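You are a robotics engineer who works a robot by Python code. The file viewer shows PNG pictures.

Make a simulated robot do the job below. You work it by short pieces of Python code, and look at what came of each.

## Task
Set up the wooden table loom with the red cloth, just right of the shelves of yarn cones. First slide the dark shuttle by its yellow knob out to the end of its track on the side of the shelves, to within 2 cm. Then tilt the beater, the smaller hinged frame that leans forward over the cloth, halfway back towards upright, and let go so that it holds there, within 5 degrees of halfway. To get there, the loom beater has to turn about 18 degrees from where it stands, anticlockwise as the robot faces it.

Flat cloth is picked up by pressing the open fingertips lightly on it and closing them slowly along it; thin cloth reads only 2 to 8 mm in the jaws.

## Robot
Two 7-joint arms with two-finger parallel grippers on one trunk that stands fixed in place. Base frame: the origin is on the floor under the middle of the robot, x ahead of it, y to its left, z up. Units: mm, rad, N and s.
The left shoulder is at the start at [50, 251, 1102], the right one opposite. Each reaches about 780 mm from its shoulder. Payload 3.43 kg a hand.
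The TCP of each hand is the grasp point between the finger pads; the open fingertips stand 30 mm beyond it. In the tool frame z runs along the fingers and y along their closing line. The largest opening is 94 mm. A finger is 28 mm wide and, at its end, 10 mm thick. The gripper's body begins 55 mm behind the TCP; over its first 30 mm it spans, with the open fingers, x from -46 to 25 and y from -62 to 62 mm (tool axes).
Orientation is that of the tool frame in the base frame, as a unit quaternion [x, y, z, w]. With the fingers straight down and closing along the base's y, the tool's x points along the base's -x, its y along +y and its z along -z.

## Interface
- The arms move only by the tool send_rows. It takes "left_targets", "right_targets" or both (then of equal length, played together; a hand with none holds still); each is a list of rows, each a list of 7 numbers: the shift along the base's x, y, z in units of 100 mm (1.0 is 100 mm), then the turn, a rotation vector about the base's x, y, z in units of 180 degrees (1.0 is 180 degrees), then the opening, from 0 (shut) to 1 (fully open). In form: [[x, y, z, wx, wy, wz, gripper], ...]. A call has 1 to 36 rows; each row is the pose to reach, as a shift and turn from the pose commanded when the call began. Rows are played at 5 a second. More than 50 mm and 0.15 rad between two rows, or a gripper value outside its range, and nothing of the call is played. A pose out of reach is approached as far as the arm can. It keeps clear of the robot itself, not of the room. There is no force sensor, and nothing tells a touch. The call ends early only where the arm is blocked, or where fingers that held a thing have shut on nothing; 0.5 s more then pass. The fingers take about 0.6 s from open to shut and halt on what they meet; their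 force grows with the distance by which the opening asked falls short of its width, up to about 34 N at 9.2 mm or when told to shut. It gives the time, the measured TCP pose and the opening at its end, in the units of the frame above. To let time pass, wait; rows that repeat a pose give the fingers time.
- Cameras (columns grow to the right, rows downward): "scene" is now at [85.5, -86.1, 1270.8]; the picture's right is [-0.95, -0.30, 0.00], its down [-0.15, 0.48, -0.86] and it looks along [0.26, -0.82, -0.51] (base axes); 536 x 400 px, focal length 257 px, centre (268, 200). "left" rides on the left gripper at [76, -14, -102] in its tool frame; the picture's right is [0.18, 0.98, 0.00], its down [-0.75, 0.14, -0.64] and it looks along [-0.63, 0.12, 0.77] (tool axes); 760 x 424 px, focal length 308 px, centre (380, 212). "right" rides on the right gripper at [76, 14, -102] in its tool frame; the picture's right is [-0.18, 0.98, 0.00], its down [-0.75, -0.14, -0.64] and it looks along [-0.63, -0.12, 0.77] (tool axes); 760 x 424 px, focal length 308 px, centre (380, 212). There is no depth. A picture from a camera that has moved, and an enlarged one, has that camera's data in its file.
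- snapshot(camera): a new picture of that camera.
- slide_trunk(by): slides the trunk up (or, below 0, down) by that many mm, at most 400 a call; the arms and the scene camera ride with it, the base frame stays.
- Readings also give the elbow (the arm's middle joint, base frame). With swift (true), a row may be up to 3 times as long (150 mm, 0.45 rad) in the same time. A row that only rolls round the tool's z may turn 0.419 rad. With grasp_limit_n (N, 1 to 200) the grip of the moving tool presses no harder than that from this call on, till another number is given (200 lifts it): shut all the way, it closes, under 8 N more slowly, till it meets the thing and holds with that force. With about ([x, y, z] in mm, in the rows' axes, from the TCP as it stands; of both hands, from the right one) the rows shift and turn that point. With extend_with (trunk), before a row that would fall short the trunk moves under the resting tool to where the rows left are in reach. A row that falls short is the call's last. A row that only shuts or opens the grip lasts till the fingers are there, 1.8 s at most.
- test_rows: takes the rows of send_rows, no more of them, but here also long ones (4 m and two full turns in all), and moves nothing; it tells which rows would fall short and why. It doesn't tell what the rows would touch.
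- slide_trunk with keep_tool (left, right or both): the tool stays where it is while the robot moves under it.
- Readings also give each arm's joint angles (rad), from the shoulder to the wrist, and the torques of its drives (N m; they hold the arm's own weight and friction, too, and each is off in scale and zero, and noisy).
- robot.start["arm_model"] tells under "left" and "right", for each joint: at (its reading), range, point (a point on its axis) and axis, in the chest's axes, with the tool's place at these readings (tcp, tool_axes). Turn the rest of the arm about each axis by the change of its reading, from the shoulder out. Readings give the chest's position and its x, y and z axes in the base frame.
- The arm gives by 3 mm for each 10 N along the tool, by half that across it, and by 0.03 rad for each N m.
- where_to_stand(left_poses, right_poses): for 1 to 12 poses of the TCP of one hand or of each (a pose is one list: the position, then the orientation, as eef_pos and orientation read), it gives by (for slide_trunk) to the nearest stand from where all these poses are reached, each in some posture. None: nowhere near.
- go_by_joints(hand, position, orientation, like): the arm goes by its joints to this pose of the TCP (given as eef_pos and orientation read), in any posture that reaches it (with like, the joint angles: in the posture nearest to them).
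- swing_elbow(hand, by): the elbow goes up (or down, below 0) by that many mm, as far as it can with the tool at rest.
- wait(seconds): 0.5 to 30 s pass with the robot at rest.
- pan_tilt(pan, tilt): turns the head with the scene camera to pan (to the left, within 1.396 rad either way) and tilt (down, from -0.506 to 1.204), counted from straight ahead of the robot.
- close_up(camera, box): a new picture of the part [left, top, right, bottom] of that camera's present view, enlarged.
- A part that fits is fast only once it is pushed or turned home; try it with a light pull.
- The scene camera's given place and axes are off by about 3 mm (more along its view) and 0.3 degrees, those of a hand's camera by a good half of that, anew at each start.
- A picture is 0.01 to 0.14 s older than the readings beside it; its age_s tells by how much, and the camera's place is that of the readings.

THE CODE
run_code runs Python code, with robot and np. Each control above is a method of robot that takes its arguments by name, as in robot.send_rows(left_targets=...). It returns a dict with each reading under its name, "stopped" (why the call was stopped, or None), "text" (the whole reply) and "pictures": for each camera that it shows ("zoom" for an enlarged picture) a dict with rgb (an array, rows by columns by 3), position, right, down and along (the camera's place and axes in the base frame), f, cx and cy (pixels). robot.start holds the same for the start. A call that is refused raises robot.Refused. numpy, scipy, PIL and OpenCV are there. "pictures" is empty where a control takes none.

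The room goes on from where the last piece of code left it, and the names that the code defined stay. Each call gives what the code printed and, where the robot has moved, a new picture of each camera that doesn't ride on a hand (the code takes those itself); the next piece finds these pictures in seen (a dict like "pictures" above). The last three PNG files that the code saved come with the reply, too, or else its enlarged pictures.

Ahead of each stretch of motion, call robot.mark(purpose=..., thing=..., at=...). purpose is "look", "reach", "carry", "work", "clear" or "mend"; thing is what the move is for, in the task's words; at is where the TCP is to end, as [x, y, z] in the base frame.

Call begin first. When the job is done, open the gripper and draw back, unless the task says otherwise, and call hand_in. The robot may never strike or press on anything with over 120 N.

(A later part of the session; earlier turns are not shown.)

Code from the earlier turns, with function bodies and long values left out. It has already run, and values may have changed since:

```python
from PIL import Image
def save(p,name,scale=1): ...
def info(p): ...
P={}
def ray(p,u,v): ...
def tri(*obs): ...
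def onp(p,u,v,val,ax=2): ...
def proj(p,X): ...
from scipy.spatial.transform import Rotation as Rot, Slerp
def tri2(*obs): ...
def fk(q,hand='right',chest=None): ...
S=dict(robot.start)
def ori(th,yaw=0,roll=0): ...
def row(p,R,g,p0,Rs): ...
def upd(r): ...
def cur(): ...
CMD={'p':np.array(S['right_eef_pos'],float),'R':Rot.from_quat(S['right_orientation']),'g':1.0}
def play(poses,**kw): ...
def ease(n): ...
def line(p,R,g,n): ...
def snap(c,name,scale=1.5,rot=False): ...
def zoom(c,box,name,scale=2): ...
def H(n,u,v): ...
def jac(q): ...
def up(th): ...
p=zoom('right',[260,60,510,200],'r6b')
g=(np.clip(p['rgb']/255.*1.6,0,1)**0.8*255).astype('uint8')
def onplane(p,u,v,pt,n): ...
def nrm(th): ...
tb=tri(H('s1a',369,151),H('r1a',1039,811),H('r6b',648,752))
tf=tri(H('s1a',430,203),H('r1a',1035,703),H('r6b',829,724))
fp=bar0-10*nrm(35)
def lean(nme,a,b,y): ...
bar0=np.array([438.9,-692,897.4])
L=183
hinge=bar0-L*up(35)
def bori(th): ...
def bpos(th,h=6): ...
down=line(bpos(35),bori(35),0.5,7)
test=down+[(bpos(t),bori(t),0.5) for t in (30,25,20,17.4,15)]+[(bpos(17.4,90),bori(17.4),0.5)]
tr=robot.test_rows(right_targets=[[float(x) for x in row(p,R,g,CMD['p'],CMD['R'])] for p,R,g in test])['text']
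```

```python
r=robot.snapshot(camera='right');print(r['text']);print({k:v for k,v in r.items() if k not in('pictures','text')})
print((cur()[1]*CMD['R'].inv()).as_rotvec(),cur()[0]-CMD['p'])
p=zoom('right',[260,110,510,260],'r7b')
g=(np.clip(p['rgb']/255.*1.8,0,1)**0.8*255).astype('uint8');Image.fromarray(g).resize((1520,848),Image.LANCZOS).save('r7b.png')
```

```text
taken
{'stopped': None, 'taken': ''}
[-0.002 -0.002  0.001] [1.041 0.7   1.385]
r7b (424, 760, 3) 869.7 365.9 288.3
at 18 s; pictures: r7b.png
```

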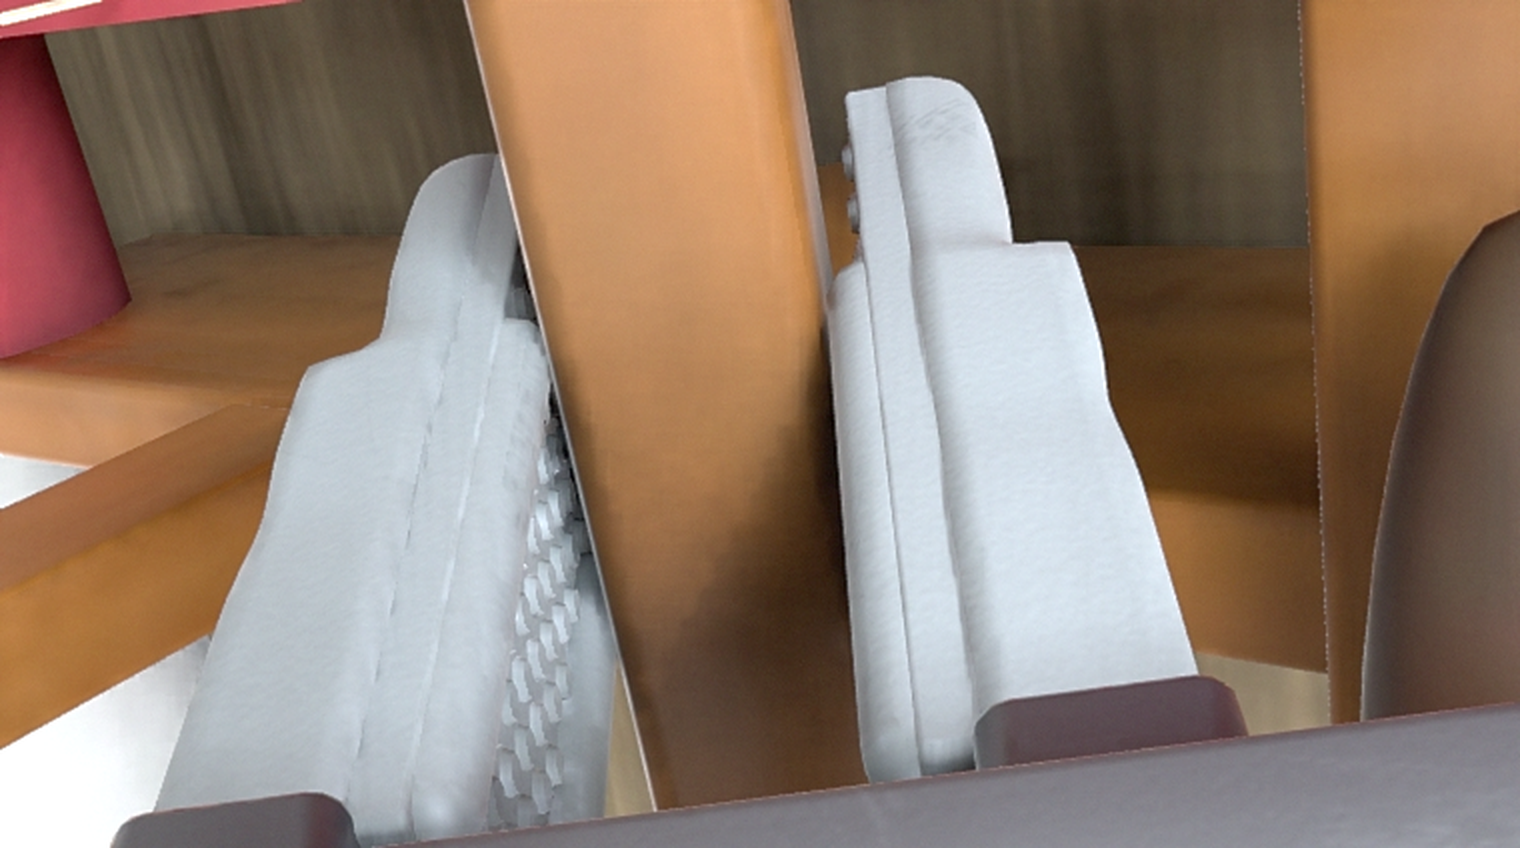

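```python
g_start=cur()[0];t0=np.array(S['right_joint torques'])
TH=17.3
robot.mark(purpose='work',thing='beater, halfway back towards upright',at=bpos(TH).tolist())
play([(bpos(35+(TH-35)*s),bori(35+(TH-35)*s),0.0) for s in ease(11)])
print((cur()[1]*CMD['R'].inv()).as_rotvec(),cur()[0]-CMD['p'],cur()[0]-g_start)
snap('right','right8',2);zoom('scene',[160,170,250,237],'s8a')
p=zoom('right',[260,110,510,260],'r8b')
g=(np.clip(p['rgb']/255.*1.8,0,1)**0.8*255).astype('uint8');Image.fromarray(g).resize((1520,848),Image.LANCZOS).save('r8b.png')
```

```text
clock: 20.5
right_eef_pos: [485.7, -691.5, 928.6]
right_orientation: [-0.678, 0.708, -0.199, 0.014]
right_gripper_width: 24.9
right_joint angles: [1.693, 0.372, 1.766, 0.89, 1.543, 1.11, 0.314]
right_joint torques: [12.8, -1.53, -5.43, -2.66, 0.39, -0.65, -0.09]
right_elbow: [320.4, -377.5, 1129.9]
right joints allow a turn about the tool's z of: [2.618, -3.316]
trunk travel left (down, up): [-317.0, 114.0]
chest position: [-0.7, 0.5, 1101.0]
chest axes: [[1.0, 0.0, 0.0005], [0.0, 1.0, -0.0004], [-0.0005, 0.0004, 1.0]]
head pan, tilt: [-1.267, 0.531]
stopped None
[-0.003 -0.003 -0.003] [-1.961  0.5    0.655] [49.2 -0.2 24.9]
right8 {'position': [436.3, -739.6, 1037.6], 'right': [-0.9224, 0.1783, -0.3427], 'down': [0.0077, 0.8954, 0.4452], 'along': [0.3862, 0.4081, -0.8273], 'f': 307.7, 'cx': 380.0, 'cy': 212.0, 'age_s': 0.026}
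s8a (400, 536, 3) 1528.6 643.2 179.2
r8b (424, 760, 3) 869.7 365.9 288.3
at 21 s; pictures: scene, right8.png, s8a.png, r8b.png
```

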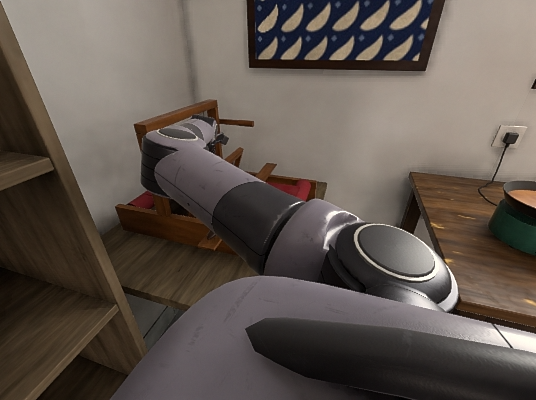

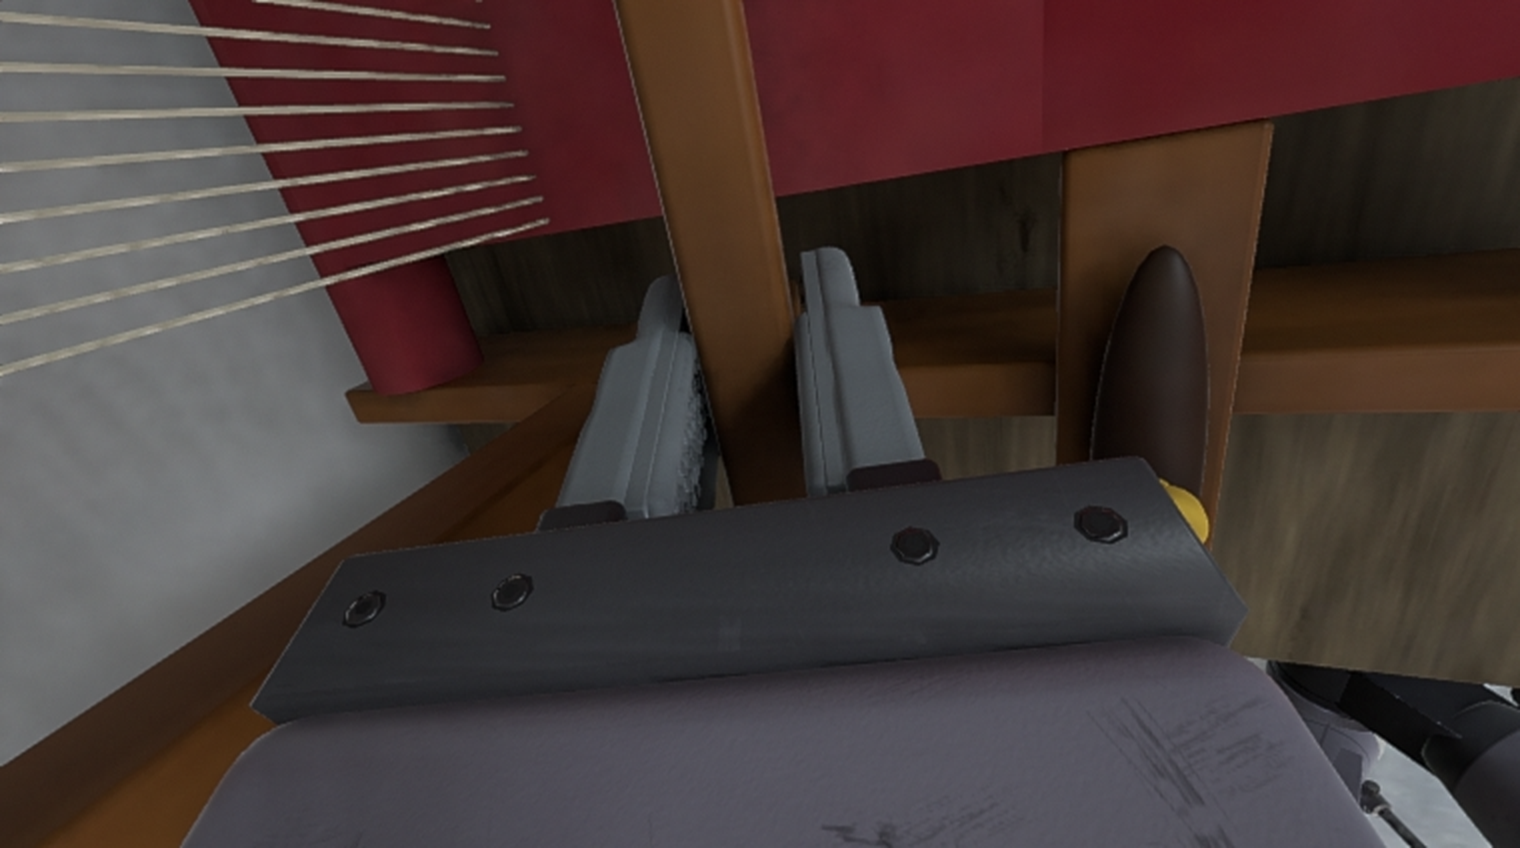

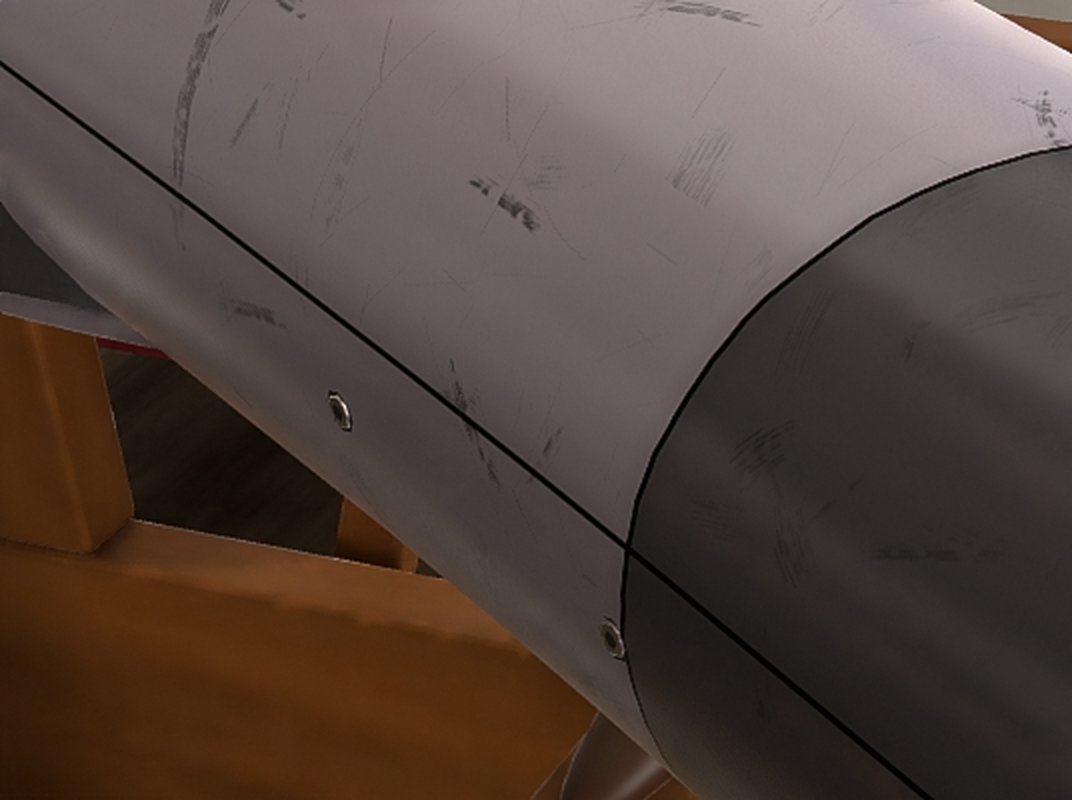

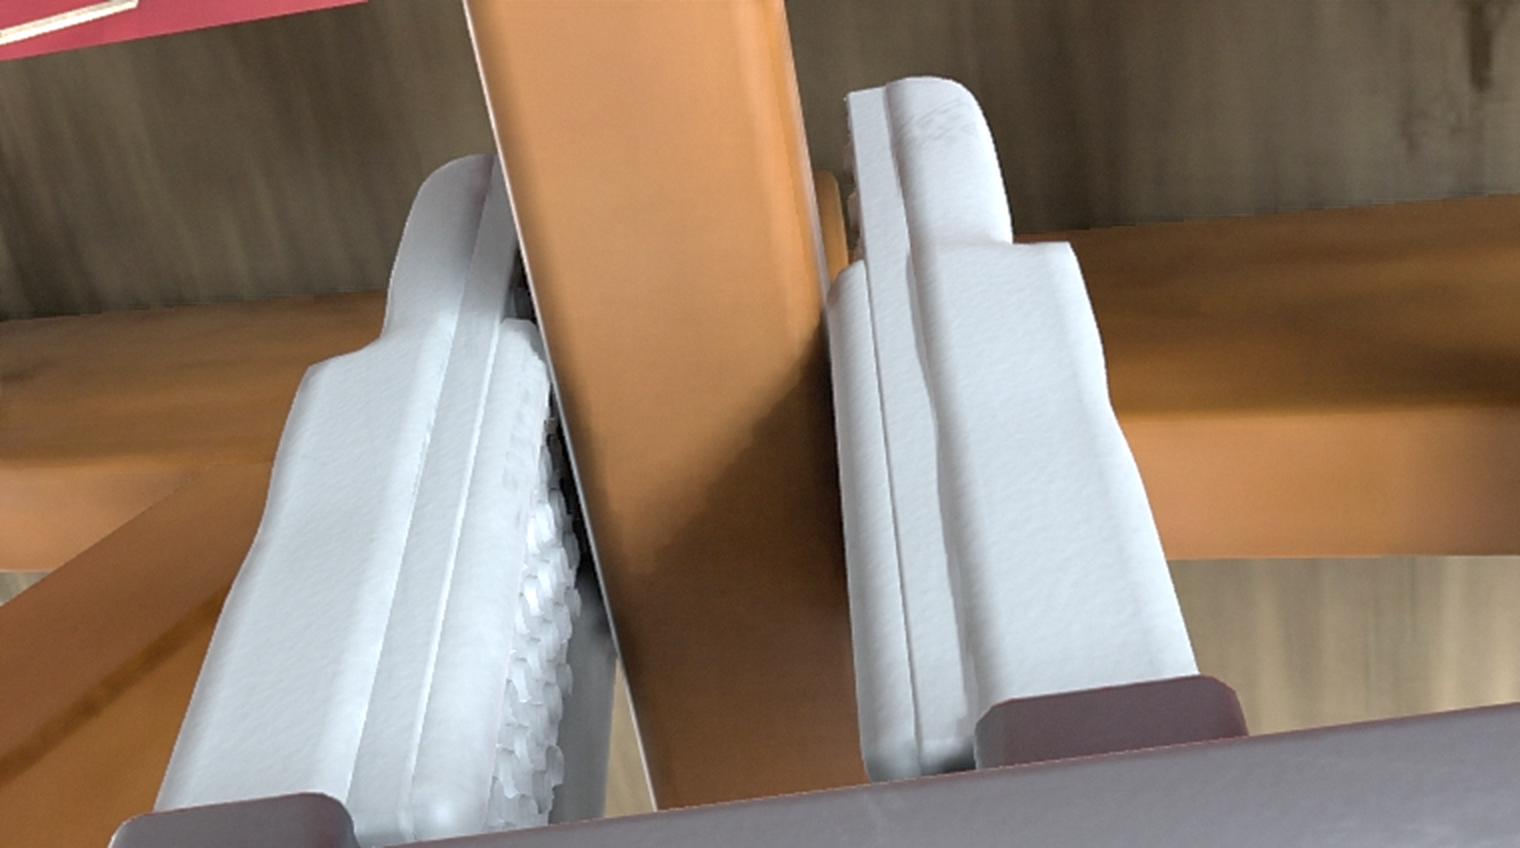

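```python
p=zoom('scene',[195,125,285,192],'s8b')
g=(np.clip(p['rgb']/255.*1.4,0,1)**0.8*255).astype('uint8');Image.fromarray(g).resize((1072,800),Image.LANCZOS).save('s8b.png')
far_b=np.array([437.4,-995.7,913.1]);far_f=np.array([422.6,-995.2,902.7])
for d in (14,16,17,18,20):
    Rm=Rot.from_euler('y',d,degrees=True)
    print(d,proj('s8b',hinge+Rm.apply(far_b-hinge))*2,proj('s8b',hinge+Rm.apply(far_f-hinge))*2)
```

```text
s8b (400, 536, 3) 1528.6 434.8 447.2
14 [555.819 272.751] [603.164 297.04 ]
16 [537.339 264.779] [585.148 287.396]
17 [528.05  261.038] [576.061 282.806]
18 [518.732 257.462] [566.926 278.374]
20 [500.028 250.809] [548.527 269.986]
at 21 s; pictures: s8b.png
```

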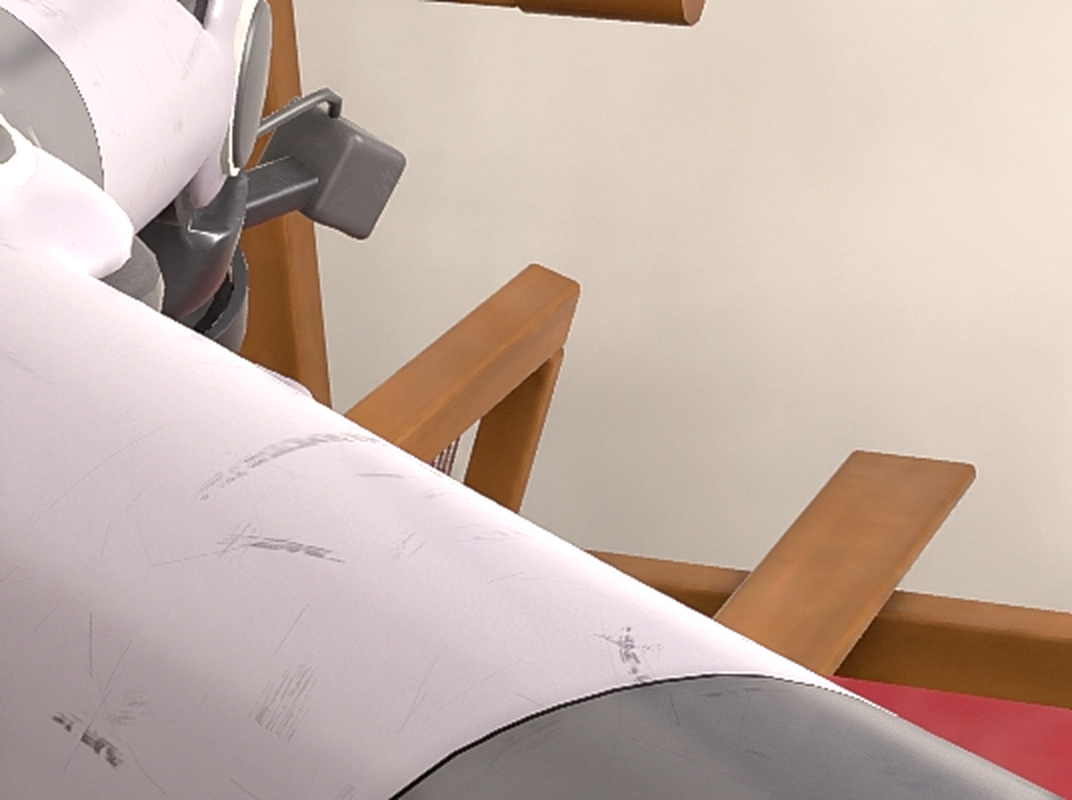

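```python
print('lean by edge',lean('s8b',(520,510),(563,355),-996))
a=CMD['p'].copy();Ra=CMD['R'];end=np.array([290,-690,1050.])
Rend=ori(35,0,-90)
c1=a+110*up(TH);c2=end+np.array([70,0,0])
sl=Slerp([0,1],Rot.concatenate([Ra,Rend]))
poses=[(a,Ra,0.7)]
for s in ease(13):
    poses.append(((1-s)**3*a+3*(1-s)**2*s*c1+3*(1-s)*s*s*c2+s**3*end,sl(float(np.clip((s-0.15)/0.85,0,1))),0.7+0.3*float(np.clip((s-0.2)/0.6,0,1))))
tr=robot.test_rows(right_targets=[[float(x) for x in row(p,R,g,CMD['p'],CMD['R'])] for p,R,g in poses])['text'];print(tr)
if 'every row' in tr:
    robot.mark(purpose='clear',thing='beater',at=end.tolist())
    play(poses)
    snap('right','right9',2);zoom('scene',[165,165,275,247],'s9a');zoom('scene',[195,125,285,192],'s9b')
```

```text
lean by edge 18.221121793894778
every row is in reach
clock: 24.2
right_eef_pos: [289.8, -690.2, 1049.7]
right_orientation: [-0.674, 0.675, -0.212, 0.213]
right_gripper_width: 93.6
right_joint angles: [2.258, 0.51, 1.58, 1.422, 1.497, 1.536, -0.356]
right_joint torques: [7.32, -7.13, -5.24, -4.06, 0.48, 0.26, 0.15]
right_elbow: [244.7, -415.8, 1257.0]
right joints allow a turn about the tool's z of: [3.316, -2.618]
trunk travel left (down, up): [-317.0, 114.0]
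chest position: [-0.4, 0.1, 1101.0]
chest axes: [[1.0, 0.0, 0.0001], [0.0, 1.0, 0.0002], [-0.0001, -0.0002, 1.0]]
head pan, tilt: [-1.267, 0.531]
stopped None
right9 {'position': [217.8, -766.1, 1125.2], 'right': [-0.8047, 0.1861, -0.5637], 'down': [-0.2519, 0.7527, 0.6083], 'along': [0.5374, 0.6315, -0.5589], 'f': 307.7, 'cx': 380.0, 'cy': 212.0, 'age_s': 0.043}
s9a (400, 536, 3) 1250.7 501.9 170.8
s9b (400, 536, 3) 1528.6 434.8 447.2
at 24 s; pictures: scene, right9.png, s9a.png, s9b.png
```

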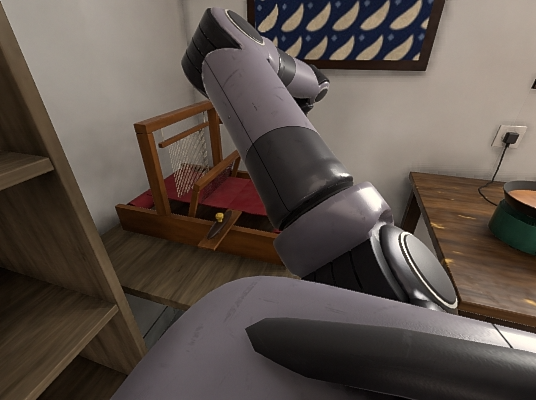

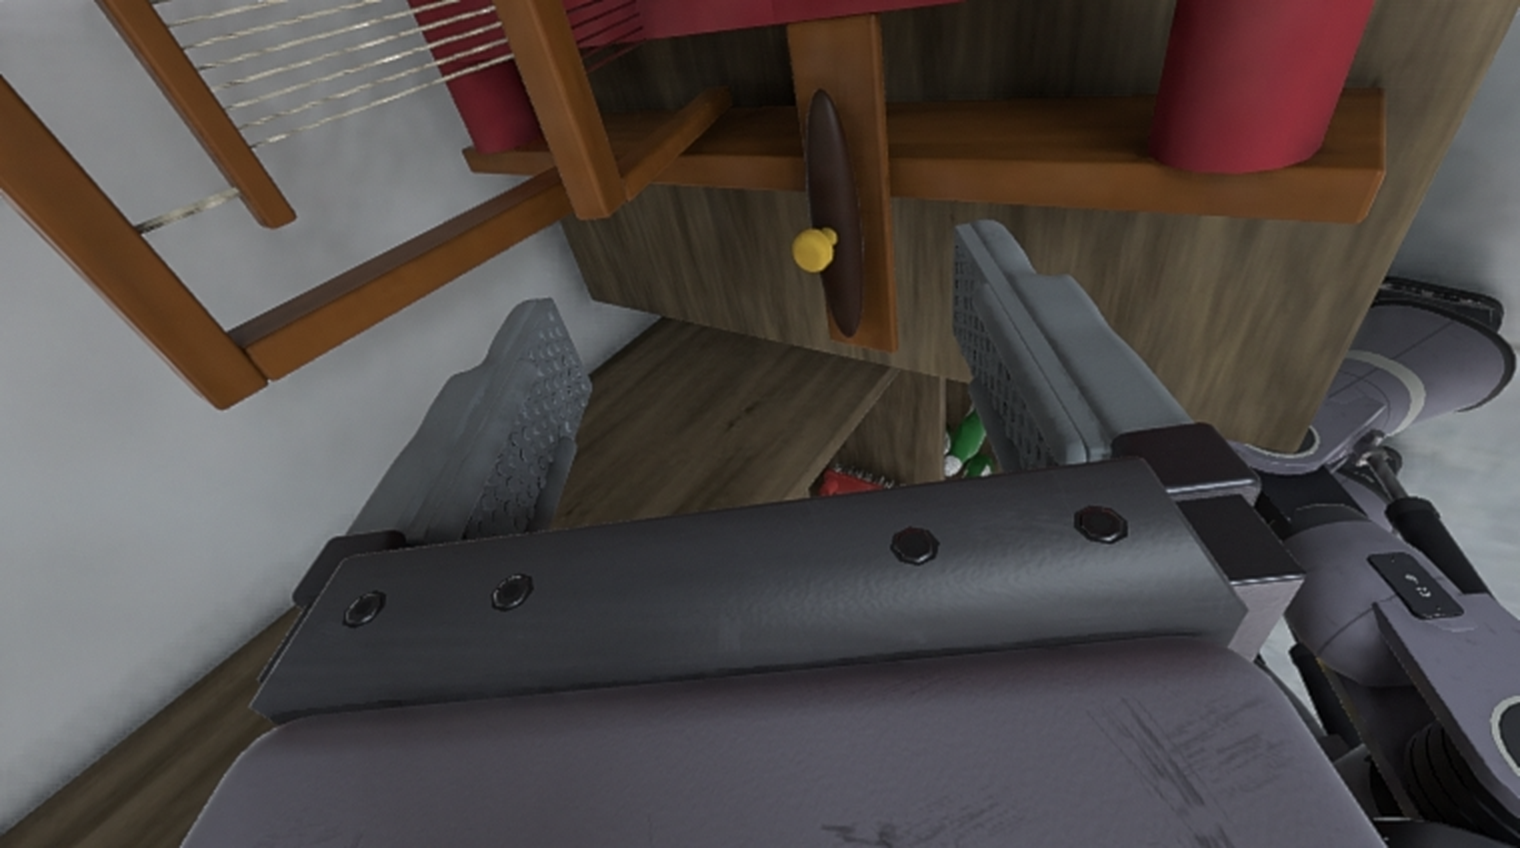

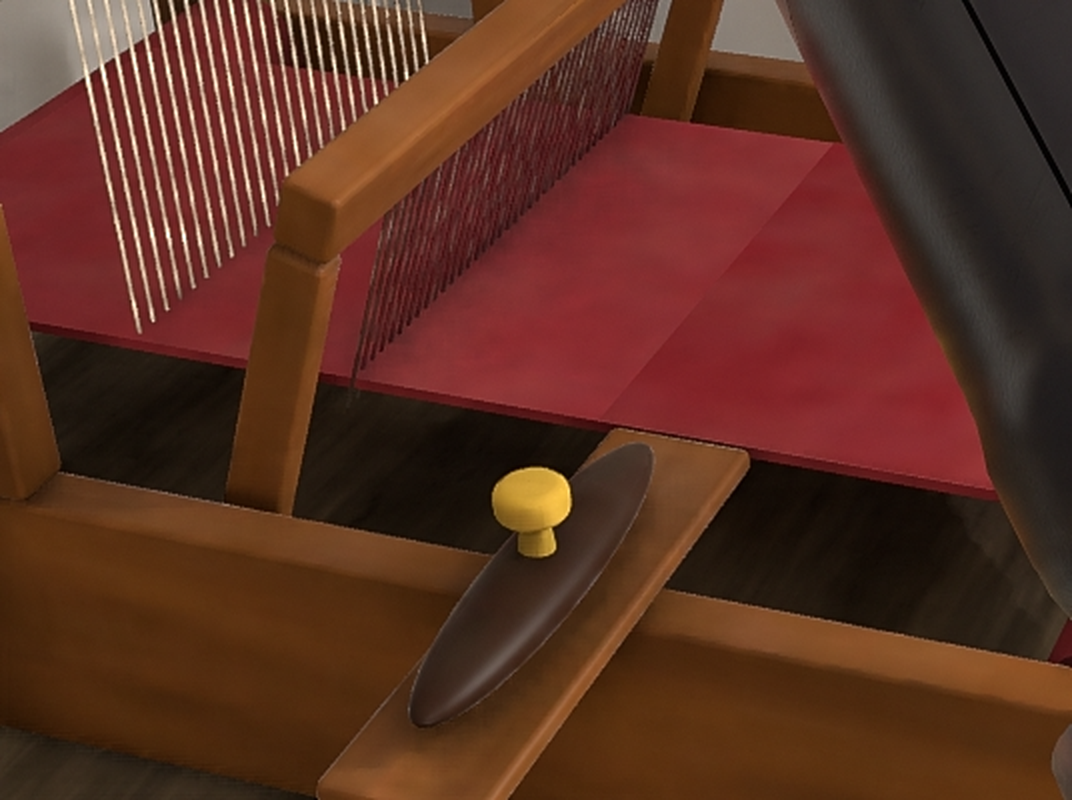

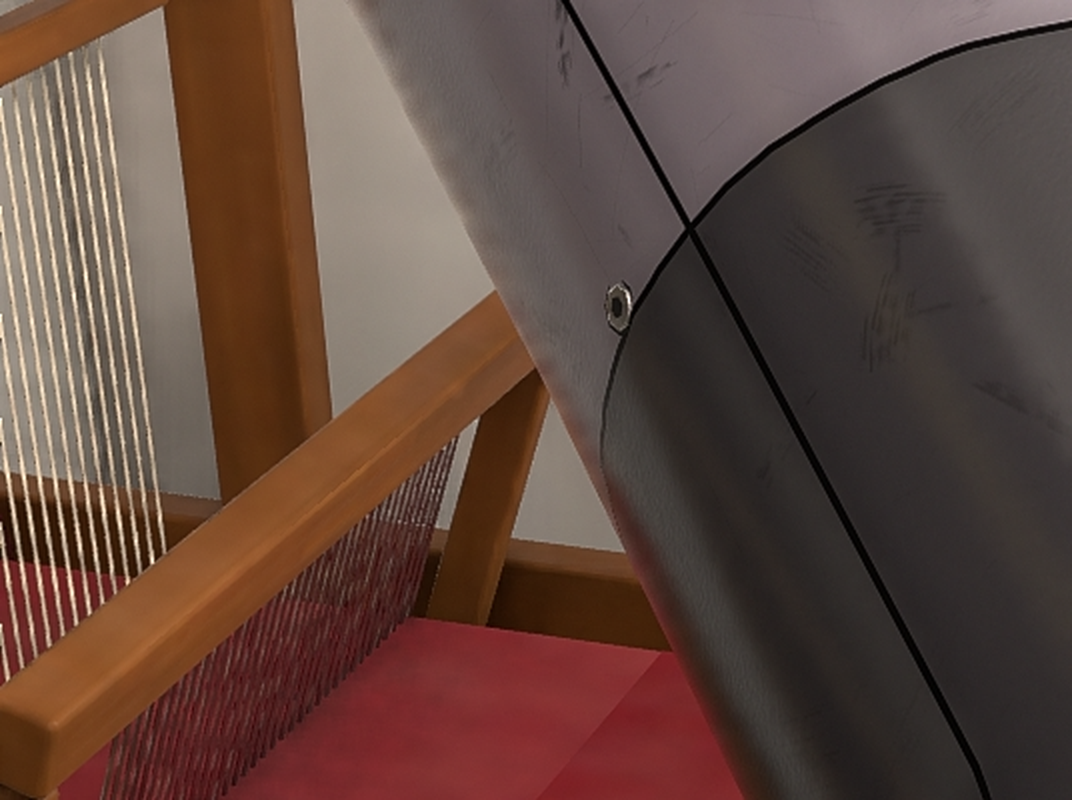

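```python
import time
print('lean',lean('s9a',(224,500),(267,255),-660),lean('s9a',(292,512),(340,262),-672),lean('s9b',(488,622),(549,402),-996))
print('knob',tri(H('s9a',531,499),H('right9',813,251)))
time.sleep(3)
p=zoom('scene',[165,165,275,247],'s10a')
d=np.abs(p['rgb'].astype(float)-P['s9a']['rgb'].astype(float)).mean(2);print(d.mean(),(d>25).sum())
```

```text
lean 18.586793418579195 18.366359498046556 18.20819768449458
knob (array([ 397.39 , -620.437,  864.688]), [0.6, 0.6])
s10a (400, 536, 3) 1250.7 501.9 170.8
0.8075 0
at 24 s; pictures: s10a.png
```

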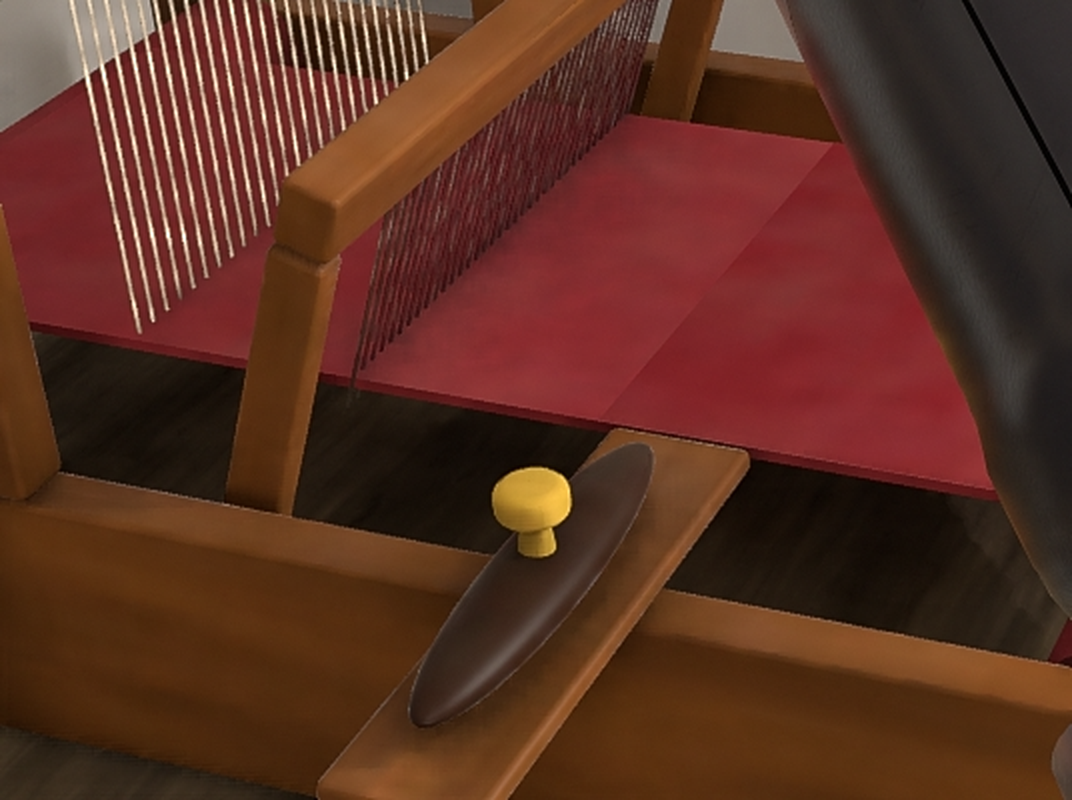

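Request:
hand_in()

```text
Handed in.
```

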